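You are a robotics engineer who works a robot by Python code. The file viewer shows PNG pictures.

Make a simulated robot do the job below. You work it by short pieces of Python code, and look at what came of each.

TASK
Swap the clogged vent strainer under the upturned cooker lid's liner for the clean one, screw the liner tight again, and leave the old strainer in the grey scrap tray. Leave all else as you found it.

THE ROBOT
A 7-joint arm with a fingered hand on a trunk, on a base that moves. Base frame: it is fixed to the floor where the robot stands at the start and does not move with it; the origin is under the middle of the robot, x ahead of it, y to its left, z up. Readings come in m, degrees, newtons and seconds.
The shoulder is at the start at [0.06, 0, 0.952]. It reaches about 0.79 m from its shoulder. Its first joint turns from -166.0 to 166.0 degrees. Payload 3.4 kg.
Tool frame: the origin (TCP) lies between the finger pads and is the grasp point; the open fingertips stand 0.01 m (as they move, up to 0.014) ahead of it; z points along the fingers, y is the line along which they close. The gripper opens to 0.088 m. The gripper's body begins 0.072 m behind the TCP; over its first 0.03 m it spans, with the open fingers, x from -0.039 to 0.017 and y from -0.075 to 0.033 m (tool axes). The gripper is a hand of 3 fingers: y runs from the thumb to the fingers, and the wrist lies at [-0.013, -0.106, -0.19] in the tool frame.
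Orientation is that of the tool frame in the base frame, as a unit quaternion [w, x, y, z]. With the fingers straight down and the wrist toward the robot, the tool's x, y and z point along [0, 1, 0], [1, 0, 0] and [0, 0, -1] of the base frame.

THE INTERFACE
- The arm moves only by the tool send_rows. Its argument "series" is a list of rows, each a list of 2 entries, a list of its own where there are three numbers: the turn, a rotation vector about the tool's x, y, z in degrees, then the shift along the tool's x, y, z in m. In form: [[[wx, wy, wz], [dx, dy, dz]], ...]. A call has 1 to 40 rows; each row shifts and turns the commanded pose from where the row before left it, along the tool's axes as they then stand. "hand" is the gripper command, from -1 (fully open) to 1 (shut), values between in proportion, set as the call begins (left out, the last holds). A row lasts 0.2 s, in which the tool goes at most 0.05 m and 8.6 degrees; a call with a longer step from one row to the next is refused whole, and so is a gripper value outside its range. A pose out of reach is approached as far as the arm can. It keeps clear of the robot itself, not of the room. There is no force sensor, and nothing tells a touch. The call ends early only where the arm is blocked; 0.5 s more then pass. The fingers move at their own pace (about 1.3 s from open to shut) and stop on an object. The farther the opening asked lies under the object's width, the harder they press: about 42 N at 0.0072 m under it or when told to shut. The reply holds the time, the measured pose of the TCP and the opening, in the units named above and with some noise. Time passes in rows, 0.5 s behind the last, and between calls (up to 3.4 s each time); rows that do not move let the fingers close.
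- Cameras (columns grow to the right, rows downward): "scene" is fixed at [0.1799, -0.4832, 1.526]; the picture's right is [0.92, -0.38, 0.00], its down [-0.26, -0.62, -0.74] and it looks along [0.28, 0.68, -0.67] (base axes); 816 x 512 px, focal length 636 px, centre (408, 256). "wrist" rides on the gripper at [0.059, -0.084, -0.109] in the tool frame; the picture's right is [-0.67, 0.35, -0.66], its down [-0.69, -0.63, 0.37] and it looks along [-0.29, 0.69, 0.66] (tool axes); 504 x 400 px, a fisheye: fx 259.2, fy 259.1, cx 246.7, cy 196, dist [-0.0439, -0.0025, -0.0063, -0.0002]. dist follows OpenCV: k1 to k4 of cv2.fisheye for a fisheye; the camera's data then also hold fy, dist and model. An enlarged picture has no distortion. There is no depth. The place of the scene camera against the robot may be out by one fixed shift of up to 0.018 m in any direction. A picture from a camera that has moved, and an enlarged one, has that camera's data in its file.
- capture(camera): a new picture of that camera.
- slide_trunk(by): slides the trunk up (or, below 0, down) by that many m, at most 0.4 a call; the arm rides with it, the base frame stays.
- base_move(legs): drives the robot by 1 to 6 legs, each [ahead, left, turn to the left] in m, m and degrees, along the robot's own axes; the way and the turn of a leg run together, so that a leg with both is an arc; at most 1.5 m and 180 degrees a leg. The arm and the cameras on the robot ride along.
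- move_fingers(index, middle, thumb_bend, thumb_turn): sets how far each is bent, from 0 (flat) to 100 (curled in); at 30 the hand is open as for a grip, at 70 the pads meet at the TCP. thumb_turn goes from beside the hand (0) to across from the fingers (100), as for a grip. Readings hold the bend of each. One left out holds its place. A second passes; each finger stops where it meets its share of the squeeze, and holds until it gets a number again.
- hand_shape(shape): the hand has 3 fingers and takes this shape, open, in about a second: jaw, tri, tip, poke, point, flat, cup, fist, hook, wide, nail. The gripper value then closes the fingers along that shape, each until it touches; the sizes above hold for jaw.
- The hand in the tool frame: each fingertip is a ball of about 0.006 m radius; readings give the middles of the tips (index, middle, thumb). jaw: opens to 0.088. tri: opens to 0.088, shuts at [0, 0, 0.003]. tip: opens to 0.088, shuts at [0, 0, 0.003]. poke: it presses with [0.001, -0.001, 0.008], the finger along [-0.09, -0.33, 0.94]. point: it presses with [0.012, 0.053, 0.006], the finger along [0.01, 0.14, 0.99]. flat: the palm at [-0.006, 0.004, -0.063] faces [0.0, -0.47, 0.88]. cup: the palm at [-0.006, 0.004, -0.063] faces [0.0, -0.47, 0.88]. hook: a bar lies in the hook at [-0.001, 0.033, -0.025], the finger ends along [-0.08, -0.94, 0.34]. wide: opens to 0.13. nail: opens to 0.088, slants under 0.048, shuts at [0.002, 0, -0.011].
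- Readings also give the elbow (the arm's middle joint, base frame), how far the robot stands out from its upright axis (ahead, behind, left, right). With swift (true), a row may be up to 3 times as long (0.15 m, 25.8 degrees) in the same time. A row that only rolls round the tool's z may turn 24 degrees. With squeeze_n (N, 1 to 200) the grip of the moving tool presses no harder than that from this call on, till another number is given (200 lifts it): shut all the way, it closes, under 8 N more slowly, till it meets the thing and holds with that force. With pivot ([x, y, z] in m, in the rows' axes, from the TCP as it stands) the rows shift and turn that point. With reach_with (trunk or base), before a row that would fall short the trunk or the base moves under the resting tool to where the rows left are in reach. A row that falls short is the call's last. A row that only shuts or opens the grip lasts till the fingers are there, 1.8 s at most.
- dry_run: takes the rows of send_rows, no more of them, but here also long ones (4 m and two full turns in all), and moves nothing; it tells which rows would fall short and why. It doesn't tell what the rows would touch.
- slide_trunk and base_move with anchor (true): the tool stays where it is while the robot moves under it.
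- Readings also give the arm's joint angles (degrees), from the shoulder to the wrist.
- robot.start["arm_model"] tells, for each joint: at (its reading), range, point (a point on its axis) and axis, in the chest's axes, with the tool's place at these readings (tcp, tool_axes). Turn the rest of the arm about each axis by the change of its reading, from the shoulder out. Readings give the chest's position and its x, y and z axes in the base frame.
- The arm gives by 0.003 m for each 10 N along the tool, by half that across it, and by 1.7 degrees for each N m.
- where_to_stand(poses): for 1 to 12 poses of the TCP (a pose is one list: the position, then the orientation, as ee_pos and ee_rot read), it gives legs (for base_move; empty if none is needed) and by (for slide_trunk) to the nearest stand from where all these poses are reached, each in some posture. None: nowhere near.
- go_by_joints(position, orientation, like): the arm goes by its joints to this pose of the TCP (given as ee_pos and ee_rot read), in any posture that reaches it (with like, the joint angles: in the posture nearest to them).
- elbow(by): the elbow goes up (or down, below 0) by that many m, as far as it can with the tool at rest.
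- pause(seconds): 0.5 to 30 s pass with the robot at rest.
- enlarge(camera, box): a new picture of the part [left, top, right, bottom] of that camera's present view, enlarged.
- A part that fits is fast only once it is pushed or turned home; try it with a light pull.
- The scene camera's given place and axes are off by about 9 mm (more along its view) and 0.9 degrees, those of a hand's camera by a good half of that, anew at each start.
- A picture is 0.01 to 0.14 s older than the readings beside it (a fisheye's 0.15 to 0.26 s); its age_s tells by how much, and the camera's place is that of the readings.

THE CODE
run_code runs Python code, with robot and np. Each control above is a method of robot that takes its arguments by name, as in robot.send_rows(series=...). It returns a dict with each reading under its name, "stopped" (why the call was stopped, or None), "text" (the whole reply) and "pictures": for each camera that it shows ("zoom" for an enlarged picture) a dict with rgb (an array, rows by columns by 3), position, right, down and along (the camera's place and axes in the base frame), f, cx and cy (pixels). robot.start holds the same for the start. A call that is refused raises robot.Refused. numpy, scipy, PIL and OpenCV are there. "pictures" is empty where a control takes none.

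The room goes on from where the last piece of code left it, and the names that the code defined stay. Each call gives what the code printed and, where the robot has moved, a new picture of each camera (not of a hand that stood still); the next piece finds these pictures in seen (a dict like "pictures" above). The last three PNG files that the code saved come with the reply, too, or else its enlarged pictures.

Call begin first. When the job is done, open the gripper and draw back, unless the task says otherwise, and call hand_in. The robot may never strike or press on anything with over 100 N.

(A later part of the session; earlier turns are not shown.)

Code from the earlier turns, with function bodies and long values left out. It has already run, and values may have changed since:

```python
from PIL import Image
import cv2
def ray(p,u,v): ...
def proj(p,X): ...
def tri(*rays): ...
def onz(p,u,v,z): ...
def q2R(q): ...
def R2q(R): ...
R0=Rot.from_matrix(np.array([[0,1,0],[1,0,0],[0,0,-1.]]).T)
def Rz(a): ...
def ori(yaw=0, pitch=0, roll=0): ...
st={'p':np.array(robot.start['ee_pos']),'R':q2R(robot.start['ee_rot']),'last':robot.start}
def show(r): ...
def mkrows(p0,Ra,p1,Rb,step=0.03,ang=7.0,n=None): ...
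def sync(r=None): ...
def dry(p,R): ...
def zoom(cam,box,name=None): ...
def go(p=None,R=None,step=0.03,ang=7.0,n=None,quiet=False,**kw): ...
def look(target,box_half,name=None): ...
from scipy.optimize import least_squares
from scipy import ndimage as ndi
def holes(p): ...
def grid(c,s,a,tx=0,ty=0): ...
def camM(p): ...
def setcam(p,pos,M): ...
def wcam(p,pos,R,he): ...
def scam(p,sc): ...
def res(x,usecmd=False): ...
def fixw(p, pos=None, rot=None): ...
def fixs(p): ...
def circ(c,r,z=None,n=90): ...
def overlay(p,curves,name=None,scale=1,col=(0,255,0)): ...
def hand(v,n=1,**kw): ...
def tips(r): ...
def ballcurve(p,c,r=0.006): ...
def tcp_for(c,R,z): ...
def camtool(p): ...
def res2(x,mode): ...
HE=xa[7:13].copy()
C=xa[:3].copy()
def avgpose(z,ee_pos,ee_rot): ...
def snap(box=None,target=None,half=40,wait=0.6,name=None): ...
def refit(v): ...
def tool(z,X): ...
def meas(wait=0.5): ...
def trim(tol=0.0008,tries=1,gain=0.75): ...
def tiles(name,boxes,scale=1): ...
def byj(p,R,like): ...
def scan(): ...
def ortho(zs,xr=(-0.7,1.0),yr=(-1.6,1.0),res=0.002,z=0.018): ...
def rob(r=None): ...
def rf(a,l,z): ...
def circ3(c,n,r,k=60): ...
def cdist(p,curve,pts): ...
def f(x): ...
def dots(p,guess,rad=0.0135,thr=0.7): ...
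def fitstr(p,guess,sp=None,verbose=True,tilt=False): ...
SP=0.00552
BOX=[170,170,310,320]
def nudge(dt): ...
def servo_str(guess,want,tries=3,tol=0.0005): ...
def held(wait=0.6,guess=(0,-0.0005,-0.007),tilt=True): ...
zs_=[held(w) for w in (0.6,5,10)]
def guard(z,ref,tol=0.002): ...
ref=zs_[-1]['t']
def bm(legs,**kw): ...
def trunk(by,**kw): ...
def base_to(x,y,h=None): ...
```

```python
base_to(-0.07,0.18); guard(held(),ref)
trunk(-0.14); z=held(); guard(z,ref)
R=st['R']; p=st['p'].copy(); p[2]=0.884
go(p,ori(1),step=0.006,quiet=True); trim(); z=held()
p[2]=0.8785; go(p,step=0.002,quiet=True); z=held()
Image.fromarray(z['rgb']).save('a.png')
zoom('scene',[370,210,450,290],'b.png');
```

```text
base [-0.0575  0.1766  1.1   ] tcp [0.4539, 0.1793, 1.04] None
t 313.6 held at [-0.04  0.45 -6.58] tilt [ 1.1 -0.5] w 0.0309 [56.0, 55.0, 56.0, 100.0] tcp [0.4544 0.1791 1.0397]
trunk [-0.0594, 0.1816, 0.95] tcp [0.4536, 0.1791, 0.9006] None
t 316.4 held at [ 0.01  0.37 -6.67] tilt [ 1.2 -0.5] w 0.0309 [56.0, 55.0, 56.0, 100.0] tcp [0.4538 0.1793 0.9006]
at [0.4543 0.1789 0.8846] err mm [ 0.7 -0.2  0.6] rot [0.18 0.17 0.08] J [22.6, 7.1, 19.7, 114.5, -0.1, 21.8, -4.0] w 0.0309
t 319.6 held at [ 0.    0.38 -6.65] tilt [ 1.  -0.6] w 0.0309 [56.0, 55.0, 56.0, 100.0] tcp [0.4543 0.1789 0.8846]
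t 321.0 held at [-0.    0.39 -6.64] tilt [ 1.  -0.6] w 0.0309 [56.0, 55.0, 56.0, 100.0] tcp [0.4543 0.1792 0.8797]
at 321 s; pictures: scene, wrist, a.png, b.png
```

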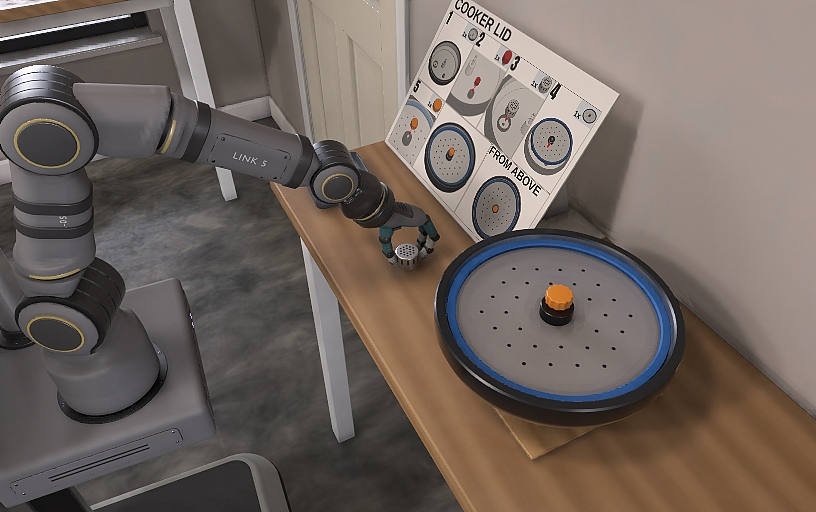

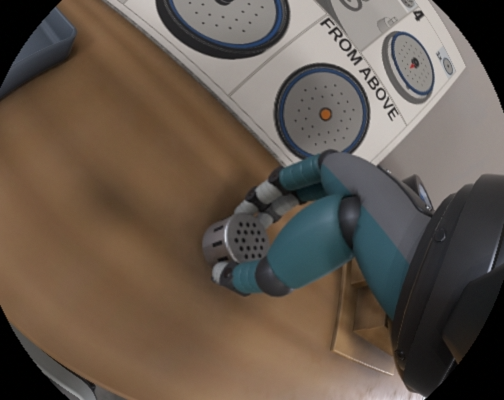

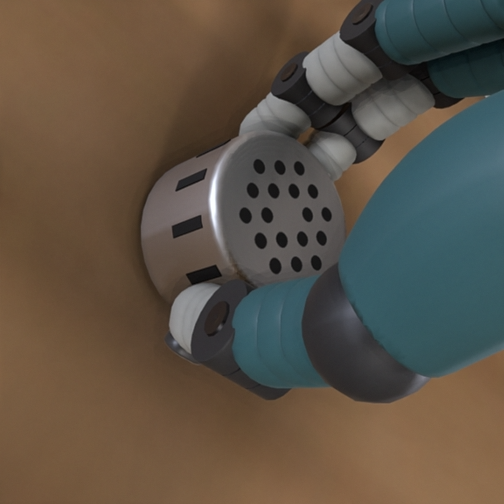

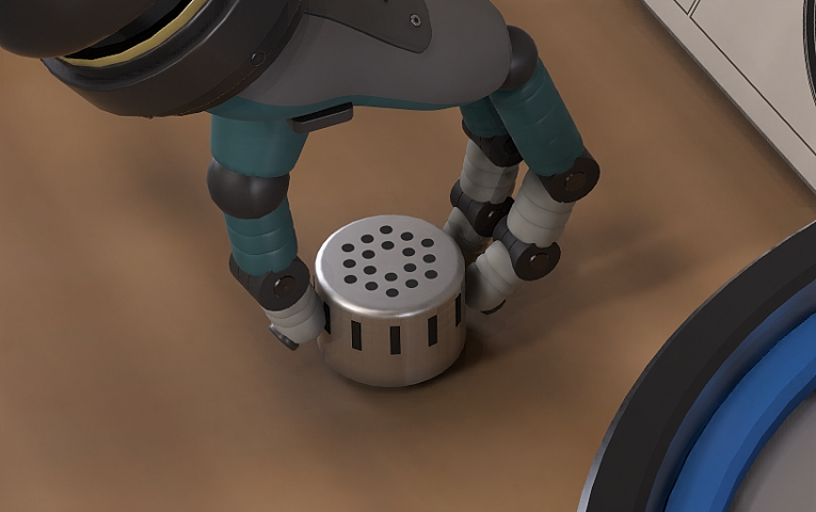

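```python
p=st['p'].copy(); p[2]-=0.0015; go(p,quiet=True); z=held()
hand(-0.35,n=2); z=held(); CLEAN=z['x'][:3].copy(); print(CLEAN)
go(st['p']+[0,0,0.05],step=0.012,quiet=True)
trunk(0.15)
go(st['p']+[-0.05,0,0.02],quiet=True)
base_to(0.067,-0.05)
```

```text
t 322.3 held at [ 0.12  0.51 -7.03] tilt [ 0.2 -0. ] w 0.0309 [56.0, 55.0, 56.0, 100.0] tcp [0.4543 0.1787 0.8787]
hand -0.35 w 0.0604 bend [43.0, 43.0, 42.0, 99.0] tips [[0.0071, 0.0351, 0.0033], [-0.0074, 0.0351, 0.0037], [-0.001, -0.036, 0.0029]] pos [0.4531, 0.1794, 0.8786] None
t 324.4 held at [ 0.31  0.71 -7.07] tilt [ 0.2 -0. ] w 0.0604 [43.0, 43.0, 42.0, 99.0] tcp [0.4543 0.1788 0.8786]
[0.4549 0.1791 0.8857]
trunk [-0.0592, 0.1815, 1.0992] tcp [0.454, 0.1797, 1.0767] None
base [ 0.0677 -0.0467  1.8   ] tcp [0.528, -0.0494, 1.0957] None
at 331 s; pictures: scene, wrist, 514_zoom.png, 518_zoom.png
```

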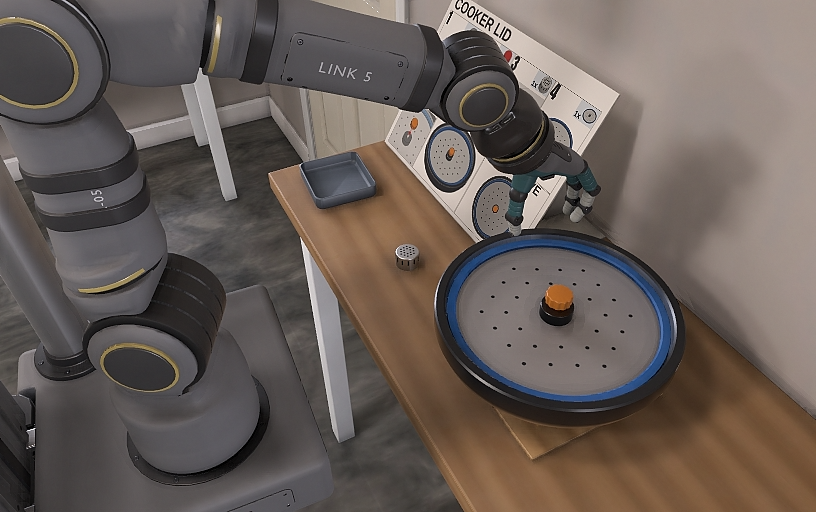

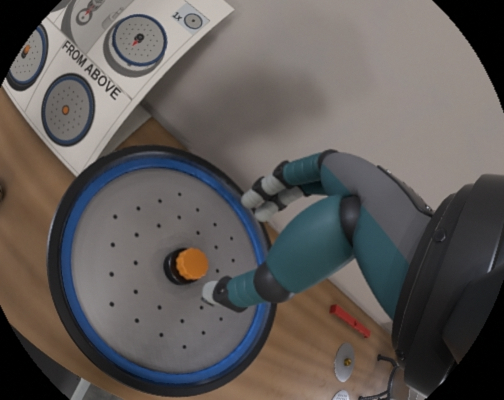

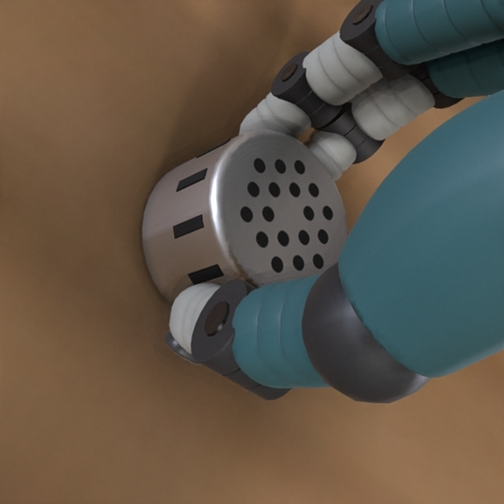

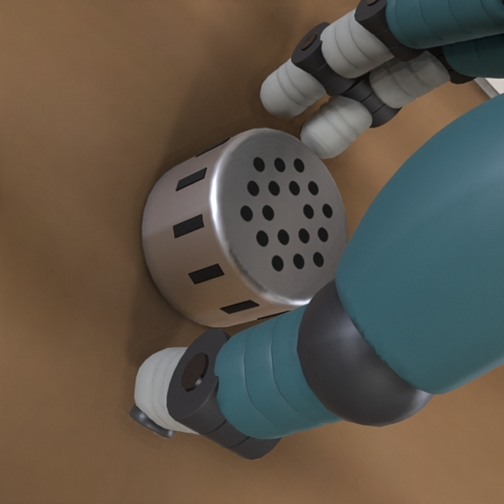

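```python
def holes2(p,thr=0.65):
    g=p['rgb'].astype(float).mean(2)
    bg=ndi.grey_closing(g,size=(27,27))
    lab,n=ndi.label((g<bg*thr)&(bg>55));out=[]
    for i,sl in enumerate(ndi.find_objects(lab)):
        ys,xs=np.nonzero(lab[sl]==i+1); ys=ys+sl[0].start; xs=xs+sl[1].start
        if 10<len(xs)<480 and np.ptp(xs)<27 and np.ptp(ys)<27 and len(xs)>0.55*(np.ptp(xs)+1)*(np.ptp(ys)+1): out.append((xs.mean()+.5,ys.mean()+.5))
    return np.array(out)
def fitliner(p,guess,tilt=False,verbose=True,rng=0.008):
    d=holes2(p); X=np.array([onz(p,u,v,guess[2]) for u,v in d]); k=np.linalg.norm(X-guess,axis=1)<0.11; d=d[k];X=X[k]; best=None
    for a in np.radians(np.arange(-25,35,2)):
        g=grid([0,0,0],0.03,a)
        for dx in np.arange(-rng,rng+1e-4,.002):
            for dy in np.arange(-rng,rng+1e-4,.002):
                c=np.array(guess)+[dx,dy,0]; D=np.linalg.norm(X[:,None]-(g+c)[None],axis=2)
                sc=np.minimum(D.min(1),0.007).sum()
                if best is None or sc<best[0]: best=(sc,a,c,D.argmin(1),D.min(1)<0.007)
    _,a,c,j,k=best
    def f(x): return np.r_[(proj(p,grid(x[:3],0.03,x[3],x[4],x[5])[j[k]])-d[k]).ravel(),x[4:6]*(0.1 if tilt else 3000)]
    s=least_squares(f,np.r_[c,a,0,0],x_scale=[.001,.001,.001,.01,.01,.01],loss='soft_l1')
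    if verbose: print('liner n',k.sum(),'c',s.x[:3],'rot,tilt',np.degrees(s.x[3:]).round(2),'rms',np.sqrt(np.mean(s.fun**2)).round(2))
    return s.x
NV=[]
for yaw in (-40,40):
    R=ori(yaw); go(np.array([0.552,-0.069,0.987])-R.apply([0.02,0.04,0.06]),R,quiet=True)
    z=snap(target=C,half=110); x=fitliner(z,C); zn=snap(target=[0.552,-0.069,0.98],half=36); zn['liner']=x; NV.append(zn); print(st['last']['joint angles'])
Image.fromarray(np.hstack([v['rgb'] for v in NV])).save('a.png')
SN=fixs(zoom('scene',[520,275,595,335],'b.png'))
```

```text
liner n 28 c [ 0.5523 -0.0693  0.9546] rot,tilt [ 5.16 -0.   -0.  ] rms 0.1
[41.8, -7.7, 47.5, 125.0, -34.6, 39.3, 71.2]
liner n 29 c [ 0.5524 -0.0684  0.9551] rot,tilt [ 5.07  0.   -0.  ] rms 0.1
[24.8, 8.7, 1.1, 109.1, 42.6, 51.8, -86.5]
at 338 s; pictures: scene, wrist, a.png, b.png
```

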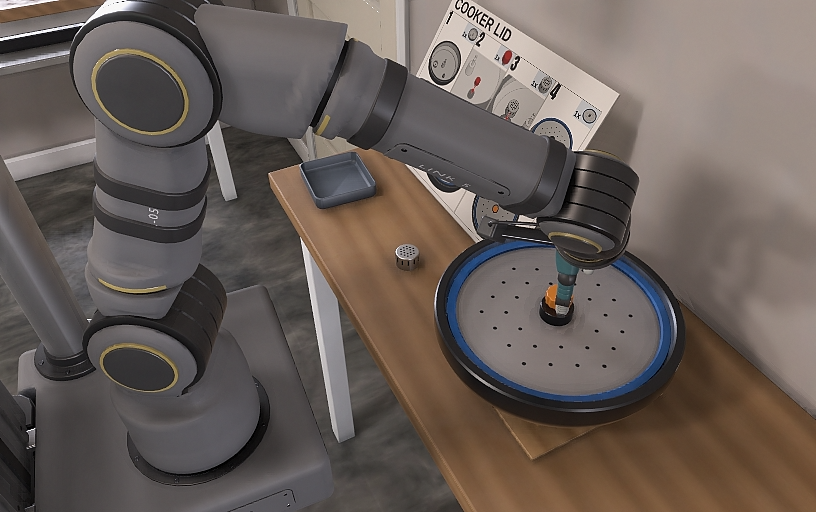

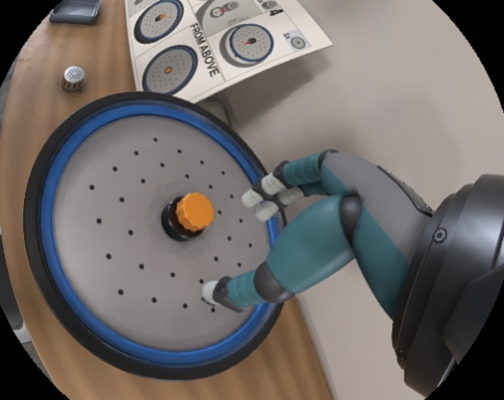

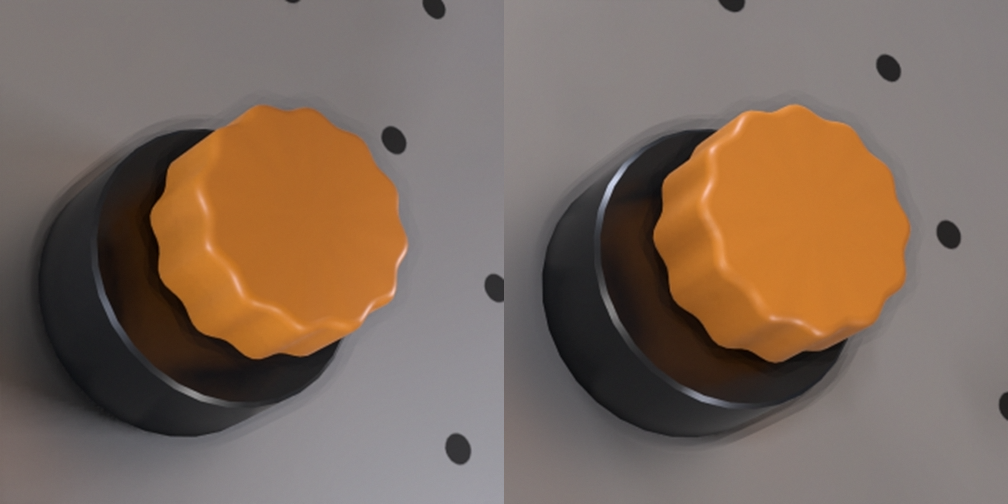

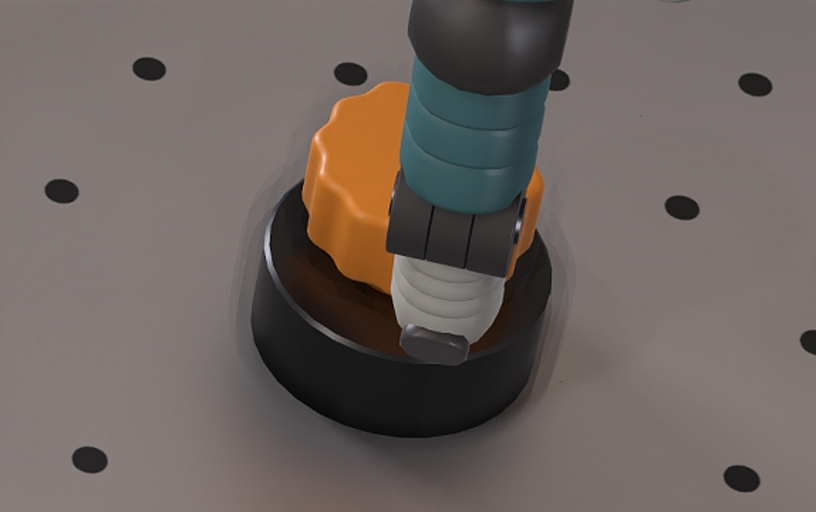

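```python
def orange(p):
    a=p['rgb'].astype(float); m=(a[...,0]>120)&(a[...,0]>1.3*a[...,1])&(a[...,1]>1.5*a[...,2])
    lab,n=ndi.label(m); k=np.argmax(np.bincount(lab.ravel())[1:])+1; return ndi.binary_fill_holes(lab==k)
def contour(m):
    c=max(cv2.findContours(m.astype(np.uint8),cv2.RETR_EXTERNAL,cv2.CHAIN_APPROX_NONE)[0],key=len)[:,0,:]+0.5; return c
def lobed(c,r,z,ph,dep=0.0013,n=240):
    a=np.linspace(0,2*np.pi,n); rr=r-dep*(1-np.cos(12*(a-ph)))/2
    return np.c_[c[0]+rr*np.cos(a),c[1]+rr*np.sin(a),0*a+z]
def supp(uv,k=48):
    t=np.linspace(0,2*np.pi,k,endpoint=False); return (uv@np.array([np.cos(t),np.sin(t)])).max(0)
cons=[supp(contour(orange(v))) for v in NV]
def f(x):
    out=[]
    for v,cn in zip(NV,cons):
        c=v['liner'][:3]+[x[0],x[1],0]
        out.append(supp(proj(v,np.r_[circ(c,x[2],c[2]+x[3]),circ(c,x[2],c[2]+x[4])]))-cn)
    return np.concatenate(out)
s=least_squares(f,[0,0,0.016,0.031,0.02],x_scale=0.001,diff_step=None);print(s.x,np.sqrt(np.mean(s.fun**2)))
xn=s.x
Image.fromarray(np.hstack([overlay(v,[circ(v['liner'][:3]+[xn[0],xn[1],xn[3]],xn[2]),circ(v['liner'][:3]+[xn[0],xn[1],xn[4]],xn[2]),circ(v['liner'][:3],0.02),circ(v['liner'][:3]+[0,0,0.014],0.02)]) for v in NV])).save('a.png')
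```

```text
[0.0001 0.0001 0.0156 0.0345 0.0231] 1.1128312622238274
at 338 s; pictures: a.png
```

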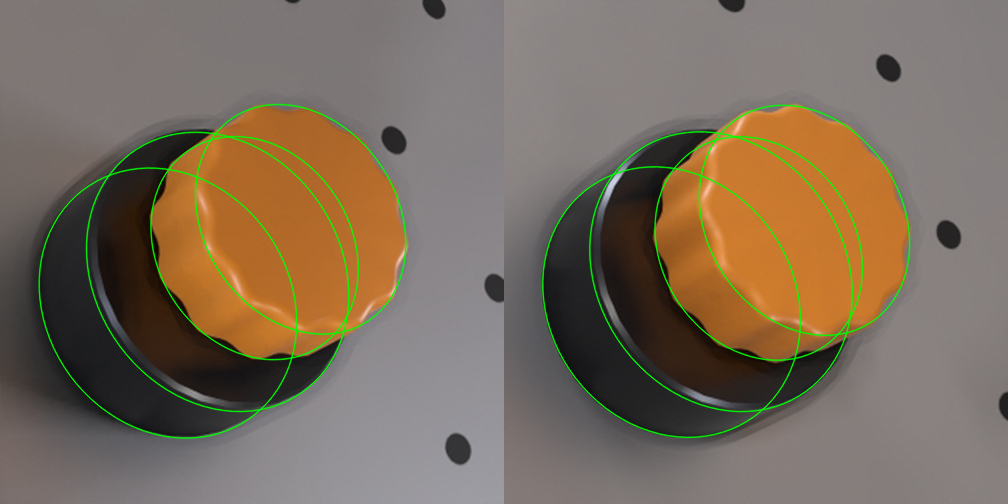

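```python
C=np.array([0.5523,-0.069,0.955])
LBOX=[60,140,300,380]
def servo_liner(guess,want,tries=3,tol=0.0005):
    for i in range(tries+1):
        z=snap(LBOX); x=fitliner(z,guess,verbose=False,rng=0.006); t=tool(z,x[:3]); e=t-want; print('liner in tool mm',(t*1000).round(2),'world',x[:3],'rot',np.degrees(x[3]).round(2))
        if np.abs(e).max()<tol or i==tries: return z,x
        nudge(e*0.9)
go([C[0],C[1],1.03],ori(0),quiet=True)
go([C[0],C[1],1.02],ori(-50),quiet=True); trim()
go([C[0],C[1],0.987],step=0.008,quiet=True)
z,x=servo_liner(C,np.array([0,0,0.0318]))
dry(st['p'],ori(55)); print(st['last']['text'])
zz=snap(BOX,name='a.png'); zoom('scene',[500,260,620,350],'b.png');
```

```text
at [ 0.5526 -0.0682  1.0219] err mm [0.3 0.8 1.9] rot [ 0.22 -0.13  0.1 ] J [-3.6, 9.1, 3.8, 114.1, -46.9, 45.8, 89.0] w 0.0604
liner in tool mm [-1.03  0.84 31.24] world [ 0.5522 -0.0688  0.9544] rot 5.13
liner in tool mm [ 0.18  0.2  32.04] world [ 0.5522 -0.0685  0.9554] rot 5.14
every row is in reach
fingertips at the last pose, as now bent (base frame): [[0.566, -0.038, 0.984], [0.578, -0.046, 0.983], [0.531, -0.1, 0.984]]
time_s: 346.8
ee_pos: [0.552, -0.0687, 0.9864]
ee_rot: [0.001, 0.939, 0.343, 0.002]
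gripper_width: 0.0604
shape: tri
bend: [43.0, 43.0, 42.0, 99.0]
fingertips: [[0.0071, 0.0351, 0.0033], [-0.0074, 0.0351, 0.0037], [-0.001, -0.036, 0.0029]]
joint angles: [-4.6, 12.6, 2.8, 116.6, -51.7, 41.8, 95.6]
elbow: [0.2162, -0.0371, 1.3455]
trunk travel left (down, up): [-0.573, 0.017]
robot x, y, heading: [0.0677, -0.0466, 1.8]
stands out: [0.529, 0.275, 0.279, 0.276]
chest position: [0.0637, -0.049, 1.0993]
chest axes: [[0.9997, 0.0228, 0.0003], [-0.0228, 0.9997, -0.0006], [-0.0003, 0.0006, 1.0]]
at 347 s; pictures: scene, wrist, a.png, b.png
```

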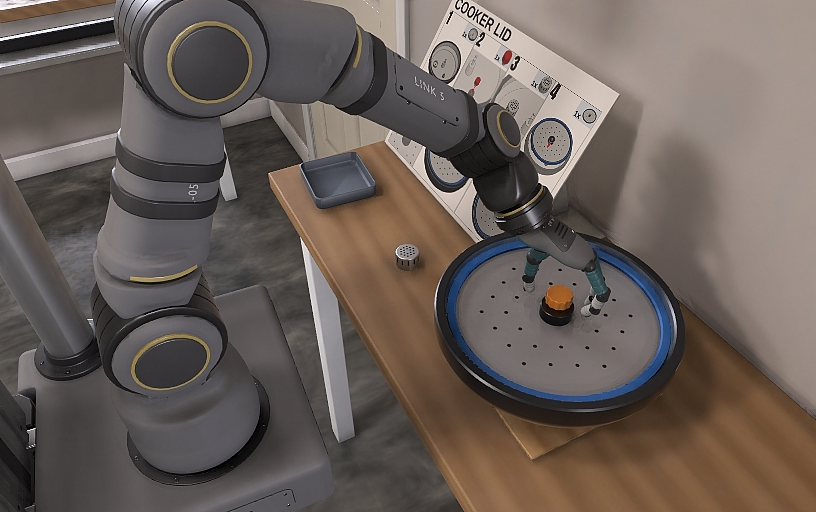

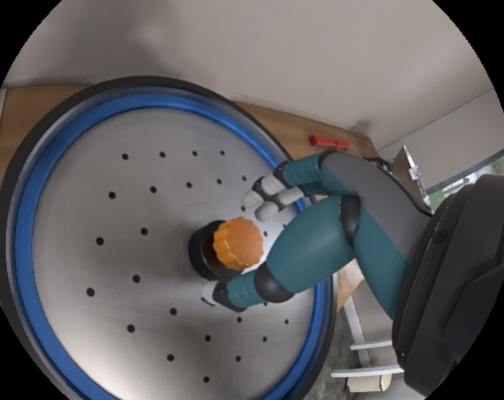

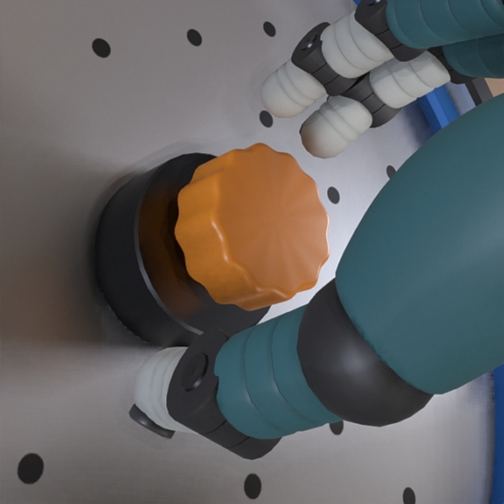

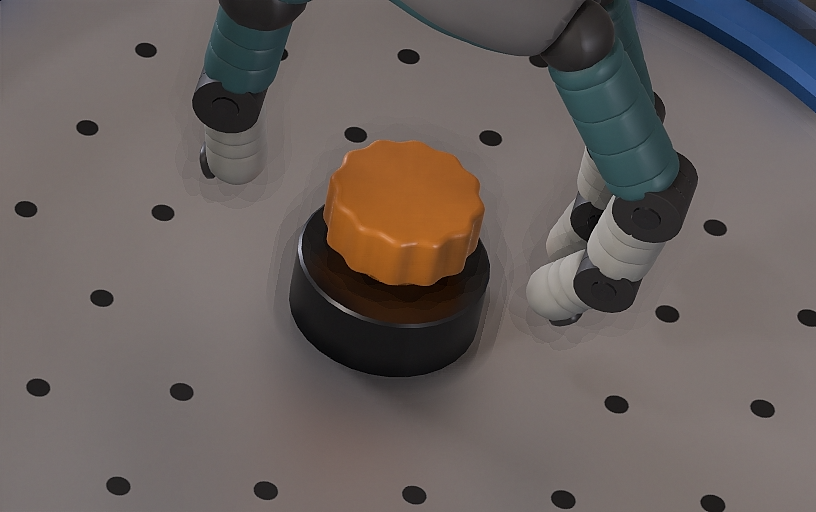

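```python
hand(0.5,n=3,squeeze_n=25)
def nutlook(wait=0.6):
    z=snap(BOX,wait=wait); zl=wcam(zoom('wrist',LBOX),z['tp'],z['tR'],HE)
    try:
        x=fitliner(zl,C,verbose=False,tilt=True,rng=0.006); z['liner']=x
        print('t',z['r']['time_s'],'yaw',(z['tR']*R0.inv()).as_euler('ZYX',degrees=True).round(1),'w',z['r']['gripper_width'],z['r']['bend'],'liner in tool',(tool(z,x[:3])*1000).round(1),'world',x[:3],'rot,tilt',np.degrees(x[3:]).round(1))
    except Exception as ex: print('fit failed',ex)
    return z
za=nutlook(2)
go(R=ori(-30),ang=4,quiet=True); zb=nutlook()
Image.fromarray(np.hstack([za['rgb'],zb['rgb']])).save('a.png'); zoom('scene',[500,260,620,350],'b.png');
```

```text
hand 0.5 w 0.0239 bend [60.0, 59.0, 58.0, 100.0] tips [[0.0085, 0.017, 0.0033], [-0.0069, 0.0171, 0.0028], [0.0003, -0.0192, 0.0018]] pos [0.5525, -0.069, 0.9861] None
t 351.2 yaw [-50.1  -0.2   0.1] w 0.0242 [59.0, 59.0, 58.0, 100.0] liner in tool [-0.1 -0.1 31.7] world [ 0.5522 -0.0686  0.9553] rot,tilt [ 5.   0.1 -0. ]
t 353.4 yaw [-30.3  -0.3   0. ] w 0.0246 [60.0, 59.0, 57.0, 100.0] liner in tool [-0.2 -0.4 32.5] world [ 0.5526 -0.0692  0.9552] rot,tilt [ 5.6  0.1 -0.1]
at 353 s; pictures: scene, wrist, a.png, b.png
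```

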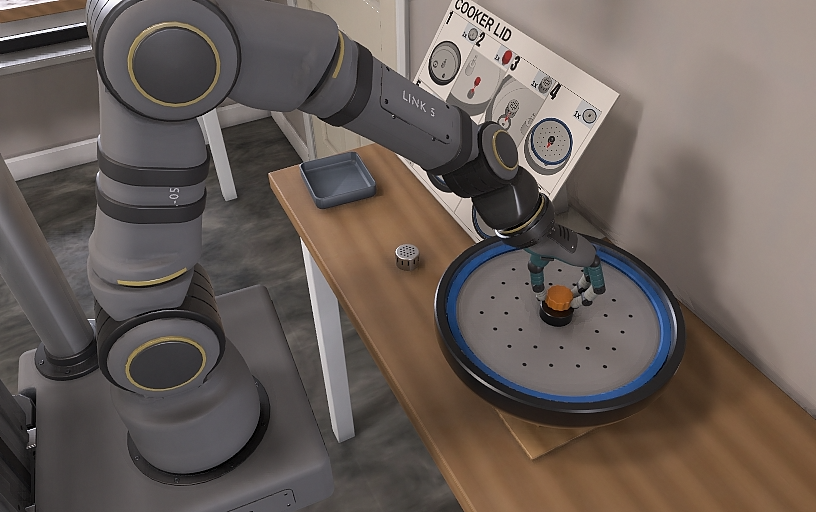

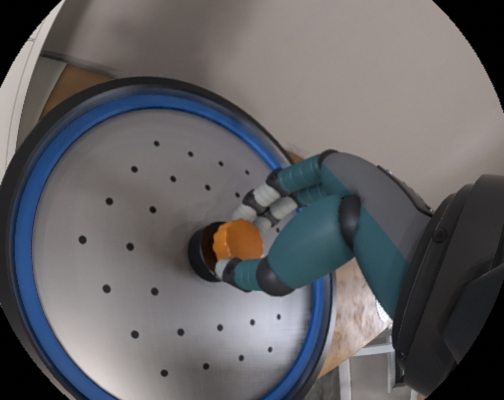

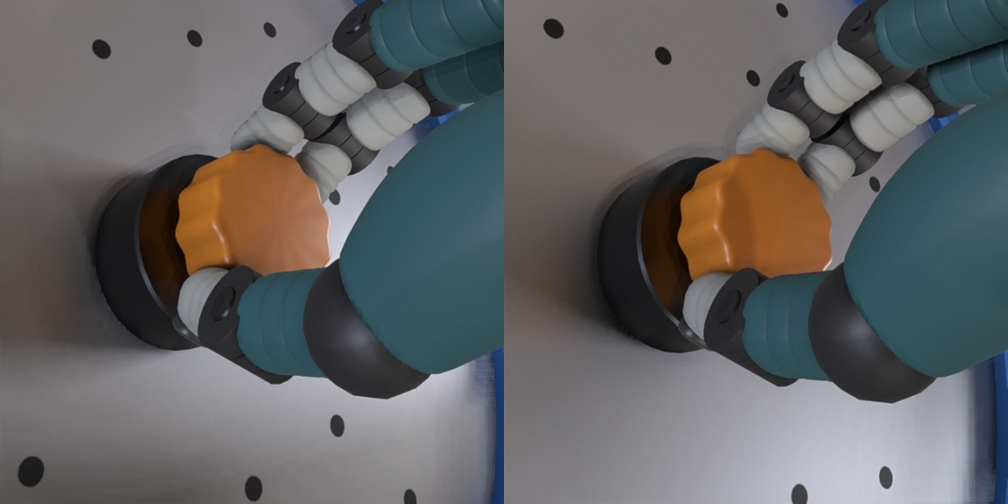

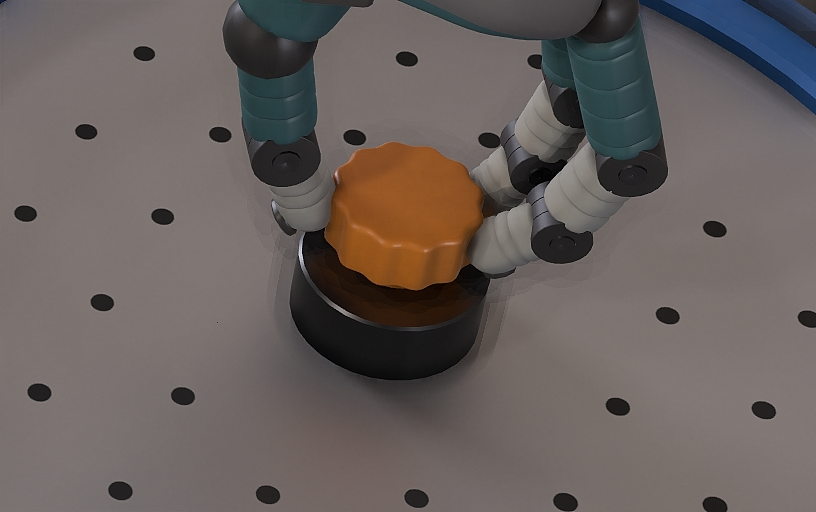

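```python
def nutfit(z):
    # nut height above the plate and lobe phase, from the outline (hand open)
    cn=contour(orange(z)); c=z['liner'][:3]; sp=supp(cn)
    def f(x):
        cc=c+[x[0],x[1],0]
        return np.r_[supp(proj(z,np.r_[circ(cc,0.0156,c[2]+x[2]),circ(cc,0.0156,c[2]+x[2]-0.0114)]))-sp, x[0]/0.00002,x[1]/0.00002]
    s=least_squares(f,[0,0,0.0345],x_scale=0.001,loss='soft_l1'); h=s.x[2]
    # phase from the top face's far outline
    X=np.array([onz(z,u,v,c[2]+h) for u,v in cn])-c-[s.x[0],s.x[1],0]; rr=np.hypot(X[:,0],X[:,1]); an=np.arctan2(X[:,1],X[:,0])
    d=(c-z['position'])[:2]; k=(X[:,:2]@d/np.linalg.norm(d)/rr>0.35)
    A=np.c_[np.ones(k.sum()),np.cos(an[k]),np.sin(an[k]),np.cos(12*an[k]),np.sin(12*an[k])]; co=np.linalg.lstsq(A,rr[k],rcond=None)[0]
    ph=np.degrees(np.arctan2(co[4],co[3]))/12%30
    print('nut top over plate mm',round(h*1000,2),'phase',round(ph,1),'amp',round(np.hypot(co[3],co[4])*1000,2),'rms',np.sqrt(np.mean(s.fun**2)).round(2)); return h,ph
for v in NV: nutfit(v)
zz['liner']=x; nutfit(zz)
go(R=ori(10),ang=5,quiet=True); zb=nutlook()
go(R=ori(50),ang=5,quiet=True); zc=nutlook()
hand(-0.35,n=2); zd=nutlook(); nutfit(zd)
Image.fromarray(np.hstack([zb['rgb'],zc['rgb'],zd['rgb']])).save('a.png')
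```

```text
nut top over plate mm 34.51 phase 21.0 amp 0.47 rms 1.23
nut top over plate mm 34.66 phase 20.1 amp 0.51 rms 1.12
nut top over plate mm 34.48 phase 23.9 amp 1.33 rms 3.57
t 356.2 yaw [ 9.8 -0.2  0.1] w 0.0225 [60.0, 59.0, 58.0, 100.0] liner in tool [-0.2 -0.7 32.9] world [ 0.5509 -0.0692  0.9554] rot,tilt [ 5.6 -0.  -0.1]
t 359.0 yaw [50.  -0.3 -0.2] w 0.0228 [60.0, 59.0, 58.0, 100.0] liner in tool [ 0.4 -0.7 33.1] world [ 0.5515 -0.0703  0.9551] rot,tilt [ 5.7  0.  -0. ]
hand -0.35 w 0.06 bend [43.0, 43.0, 43.0, 99.0] tips [[0.007, 0.035, 0.0051], [-0.007, 0.0344, 0.0041], [0.0002, -0.0371, 0.003]] pos [0.5515, -0.0719, 0.9876] None
t 361.1 yaw [49.9 -0.1 -0.2] w 0.0601 [43.0, 43.0, 43.0, 99.0] liner in tool [ 1.3  0.1 32.8] world [ 0.5512 -0.0699  0.9547] rot,tilt [ 5.7 -0.   0. ]
nut top over plate mm 34.99 phase 0.7 amp 0.48 rms 1.6
at 361 s; pictures: scene, wrist, a.png
```

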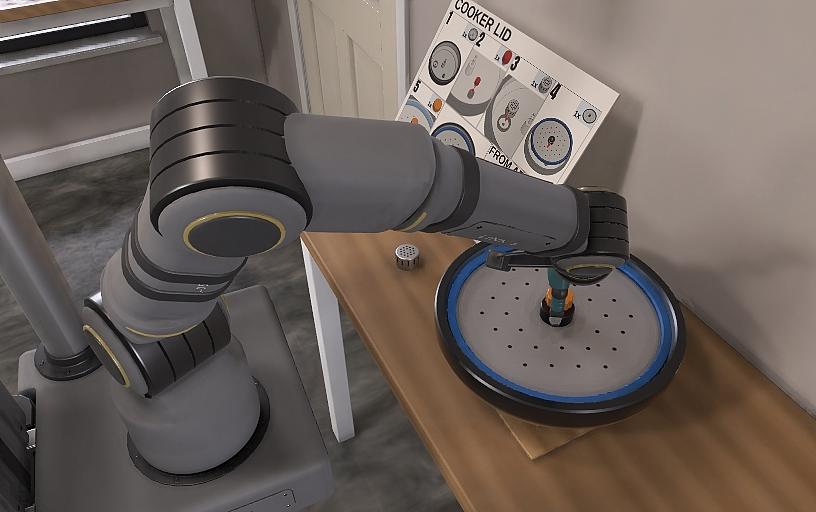

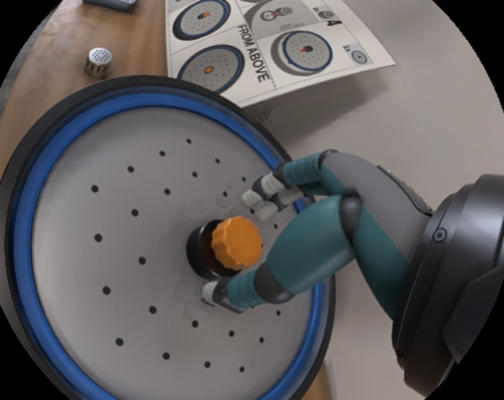

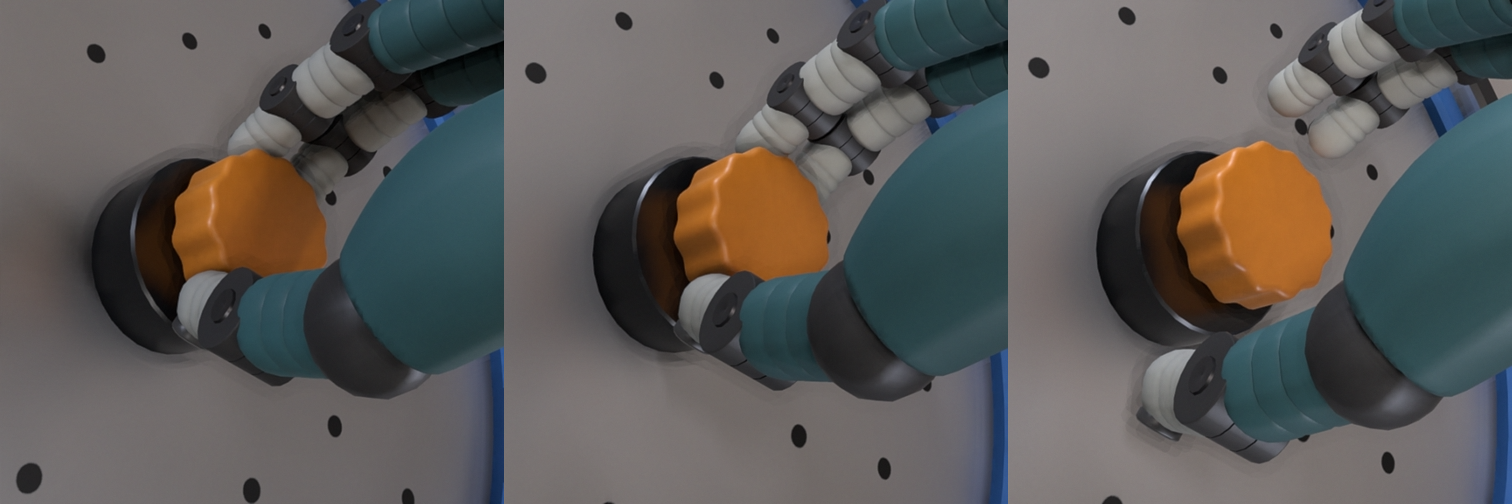

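```python
turned=100.0; log=[(0,0.03455),(100,0.035)]
def nut_h_held(z):
    # height of the nut from its free left outline while gripped
    cn=contour(orange(z)); c=z['liner'][:3]; sp=supp(cn); k=[22,23,24,25,26,27,28,46,47,0,1]
    def f(x): return (supp(proj(z,np.r_[circ(c,0.0156,c[2]+x[0]),circ(c,0.0156,c[2]+x[0]-0.0114)]))-sp)[k]
    s=least_squares(f,[0.036],x_scale=0.001,loss='soft_l1'); return s.x[0]
def unscrew_stroke(h,y0=-50,y1=50):
    global turned
    go(R=ori(y0),ang=8,quiet=True)
    z,x=servo_liner(C,np.array([0,0,h-0.0030]),tries=2,tol=0.0006)
    hand(0.4,n=3,squeeze_n=10); za=nutlook(1.0)
    go(st['p']+[0,0,0.0005],ori(y1),ang=6,quiet=True); turned+=y1-y0
    zb=nutlook(); h1=nut_h_held(zb)
    go(st['p']+[0,0,0.002],quiet=True); zc=nutlook(); h2=nut_h_held(zc)
    print('turned',turned,'nut h before',round(nut_h_held(za)*1000,2),'after turn',round(h1*1000,2),'on pull',round(h2*1000,2))
    Image.fromarray(np.hstack([za['rgb'],zb['rgb'],zc['rgb']])).save('a.png')
    return h1,h2
h1,h2=unscrew_stroke(0.035)
```

```text
liner in tool mm [-1.15  0.56 33.15] world [ 0.5524 -0.0699  0.9548] rot 5.73
liner in tool mm [-0.02 -0.02 32.64] world [ 0.5521 -0.0702  0.9546] rot 5.7
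liner in tool mm [-0.17  0.68 31.43] world [ 0.5526 -0.0706  0.9554] rot 5.67
hand 0.4 w 0.0264 bend [58.0, 58.0, 58.0, 100.0] tips [[0.0082, 0.0195, 0.0027], [-0.0069, 0.0204, 0.0036], [-0.0006, -0.0204, 0.003]] pos [0.5516, -0.0698, 0.9859] None
t 370.0 yaw [-49.8  -0.1   0.2] w 0.0272 [58.0, 58.0, 57.0, 100.0] liner in tool [-0.2  0.5 31.2] world [ 0.5525 -0.0706  0.9553] rot,tilt [ 5.7  0.  -0.1]
t 374.5 yaw [49.8 -0.  -0.1] w 0.0271 [58.0, 59.0, 57.0, 100.0] liner in tool [ 1.7  0.8 30.5] world [ 0.5517 -0.0699  0.9555] rot,tilt [ 5.7  0.1 -0. ]
t 376.4 yaw [49.9  0.  -0.2] w 0.0255 [58.0, 59.0, 59.0, 100.0] liner in tool [ 1.1  0.1 32.8] world [ 0.5519 -0.07    0.955 ] rot,tilt [ 5.7  0.  -0. ]
turned 200.0 nut h before 34.44 after turn 35.03 on pull 35.01
at 376 s; pictures: scene, wrist, a.png
```

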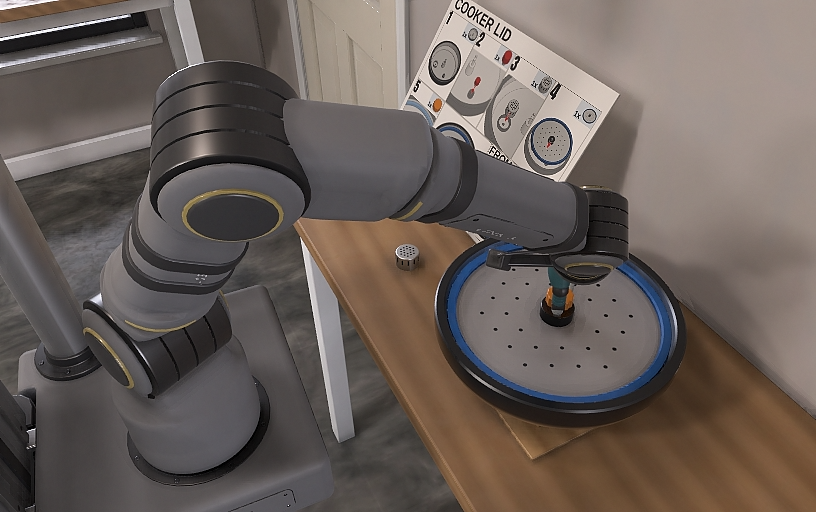

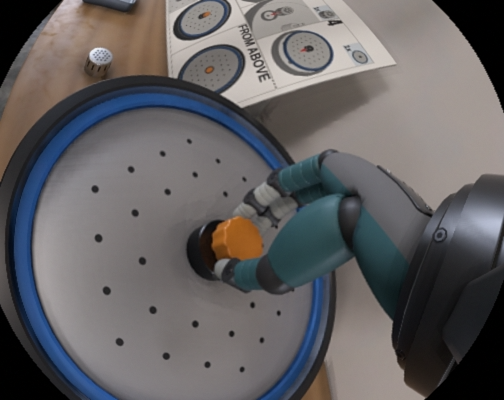

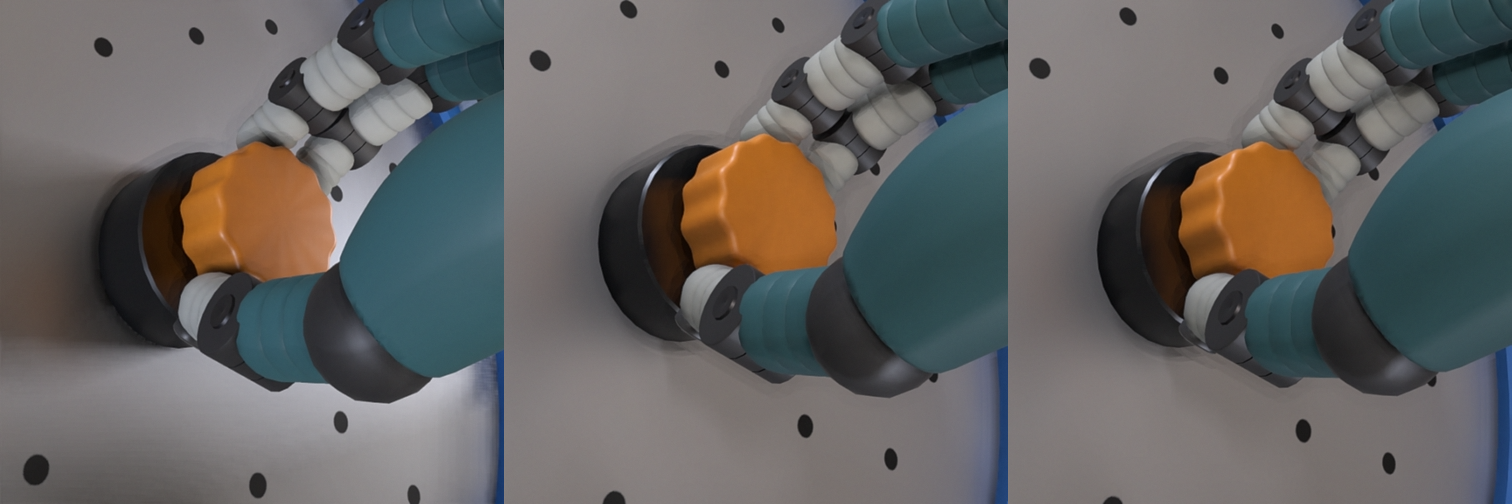

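```python
def release():
    go(st['p']-[0,0,0.002],quiet=True); hand(-0.35,n=2); z=nutlook(); return nutfit(z)
for k in range(3):
    h,ph=release(); log.append((turned,h))
    h1,h2=unscrew_stroke(h)
    if h2-h1>0.0008: print('FREE'); break
```

```text
hand -0.35 w 0.0627 bend [43.0, 44.0, 41.0, 99.0] tips [[0.0069, 0.0347, 0.0042], [-0.0067, 0.035, 0.0032], [0.0, -0.0374, 0.0032]] pos [0.5529, -0.0712, 0.9855] None
t 379.7 yaw [49.8 -0.  -0.1] w 0.0627 [43.0, 44.0, 41.0, 99.0] liner in tool [ 1.3 -0.2 30.7] world [ 0.5514 -0.0701  0.9547] rot,tilt [ 5.6  0.  -0. ]
nut top over plate mm 35.24 phase 2.9 amp 0.48 rms 7.14
liner in tool mm [ 0.86 -0.94 30.86] world [ 0.5519 -0.0703  0.9555] rot 5.76
liner in tool mm [-0.22  0.2  31.69] world [ 0.5522 -0.0705  0.9555] rot 5.7
hand 0.4 w 0.0271 bend [57.0, 57.0, 58.0, 100.0] tips [[0.0084, 0.0198, 0.0022], [-0.0065, 0.0201, 0.0046], [0.0, -0.0216, 0.0028]] pos [0.5517, -0.0702, 0.9873] None
t 387.3 yaw [-49.9  -0.1  -0.1] w 0.0261 [58.0, 58.0, 58.0, 100.0] liner in tool [-0.1  0.1 31.7] world [ 0.5522 -0.0705  0.9555] rot,tilt [ 5.7 -0.   0. ]
t 391.9 yaw [50.1 -0.2 -0.1] w 0.0251 [57.0, 58.0, 58.0, 100.0] liner in tool [-1.9 -0.9 32.2] world [ 0.5526 -0.0704  0.9546] rot,tilt [ 5.8  0.  -0. ]
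t 393.2 yaw [49.9 -0.  -0.1] w 0.0277 [57.0, 57.0, 55.0, 100.0] liner in tool [-1.3  0.4 33.6] world [ 0.5525 -0.0693  0.9546] rot,tilt [ 5.8 -0.  -0. ]
turned 300.0 nut h before 34.53 after turn 35.25 on pull 35.29
hand -0.35 w 0.06 bend [43.0, 43.0, 43.0, 99.0] tips [[0.0066, 0.0346, 0.0043], [-0.007, 0.0361, 0.0033], [0.0001, -0.0369, 0.0032]] pos [0.5517, -0.0705, 0.9864] None
t 395.6 yaw [50.  -0.  -0.1] w 0.0597 [43.0, 43.0, 43.0, 99.0] liner in tool [-0.7 -0.1 31.4] world [ 0.5517 -0.0706  0.9549] rot,tilt [ 5.8  0.  -0. ]
nut top over plate mm 35.38 phase 17.4 amp 0.51 rms 4.24
liner in tool mm [ 1.66 -0.23 32.01] world [ 0.5533 -0.0699  0.9551] rot 5.85
liner in tool mm [ 0.56  0.95 31.88] world [ 0.5532 -0.0701  0.9557] rot 5.92
liner in tool mm [-1.09 -0.38 32.41] world [ 0.5522 -0.0701  0.9544] rot 5.8
hand 0.4 w 0.0268 bend [59.0, 58.0, 57.0, 100.0] tips [[0.0072, 0.0177, 0.0036], [-0.0077, 0.0192, 0.0041], [0.0001, -0.02, 0.0021]] pos [0.5536, -0.0693, 0.9869] None
t 404.6 yaw [-49.8  -0.2   0.1] w 0.027 [59.0, 59.0, 57.0, 100.0] liner in tool [-1.  -0.5 32.4] world [ 0.5521 -0.07    0.9543] rot,tilt [ 5.8  0.1 -0.1]
t 409.1 yaw [49.8  0.1 -0.3] w 0.0239 [59.0, 60.0, 58.0, 100.0] liner in tool [ 0.2 -1.7 33.4] world [ 0.5522 -0.0698  0.9543] rot,tilt [ 5.8 -0.   0. ]
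t 410.4 yaw [49.8  0.1 -0.3] w 0.0238 [59.0, 60.0, 58.0, 100.0] liner in tool [ 0.6 -1.8 34.5] world [ 0.5522 -0.0699  0.956 ] rot,tilt [ 5.9 -0.   0. ]
turned 400.0 nut h before 34.76 after turn 35.39 on pull 35.5
hand -0.35 w 0.059 bend [43.0, 43.0, 44.0, 99.0] tips [[0.0085, 0.0358, 0.0042], [-0.0073, 0.0356, 0.0028], [0.0, -0.0367, 0.0015]] pos [0.5539, -0.069, 0.9869] None
t 413.3 yaw [49.8  0.1 -0.3] w 0.0584 [43.0, 43.0, 44.0, 99.0] liner in tool [ 0.7 -2.1 32.9] world [ 0.5523 -0.0703  0.9548] rot,tilt [ 5.8  0.  -0. ]
nut top over plate mm 35.51 phase 29.3 amp 0.48 rms 1.41
liner in tool mm [-1.45  0.48 32.98] world [ 0.553  -0.0702  0.9542] rot 5.87
liner in tool mm [-0.4  -0.1  31.73] world [ 0.5526 -0.0706  0.955 ] rot 5.85
liner in tool mm [ 0.35  0.11 32.53] world [ 0.5518 -0.0703  0.9547] rot 5.87
hand 0.4 w 0.0248 bend [59.0, 59.0, 58.0, 100.0] tips [[0.0072, 0.0181, 0.0041], [-0.0067, 0.0181, 0.0018], [0.0002, -0.02, 0.0037]] pos [0.5506, -0.0703, 0.987] None
t 422.2 yaw [-49.9  -0.1   0.2] w 0.0242 [58.0, 58.0, 58.0, 100.0] liner in tool [ 0.3 -0.1 32.8] world [ 0.5518 -0.0703  0.9547] rot,tilt [ 5.9  0.  -0. ]
t 426.7 yaw [50.  -0.1 -0.2] w 0.0255 [59.0, 59.0, 57.0, 100.0] liner in tool [ 1.  -0.6 33.3] world [ 0.5519 -0.0697  0.9549] rot,tilt [5.8 0.  0. ]
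t 428.1 yaw [50.1 -0.1 -0.2] w 0.0245 [58.0, 59.0, 58.0, 100.0] liner in tool [ 0.6 -1.  35. ] world [ 0.5523 -0.0697  0.9553] rot,tilt [5.9 0.  0.1]
turned 500.0 nut h before 34.86 after turn 35.53 on pull 35.62
at 428 s; pictures: scene, wrist, a.png
```

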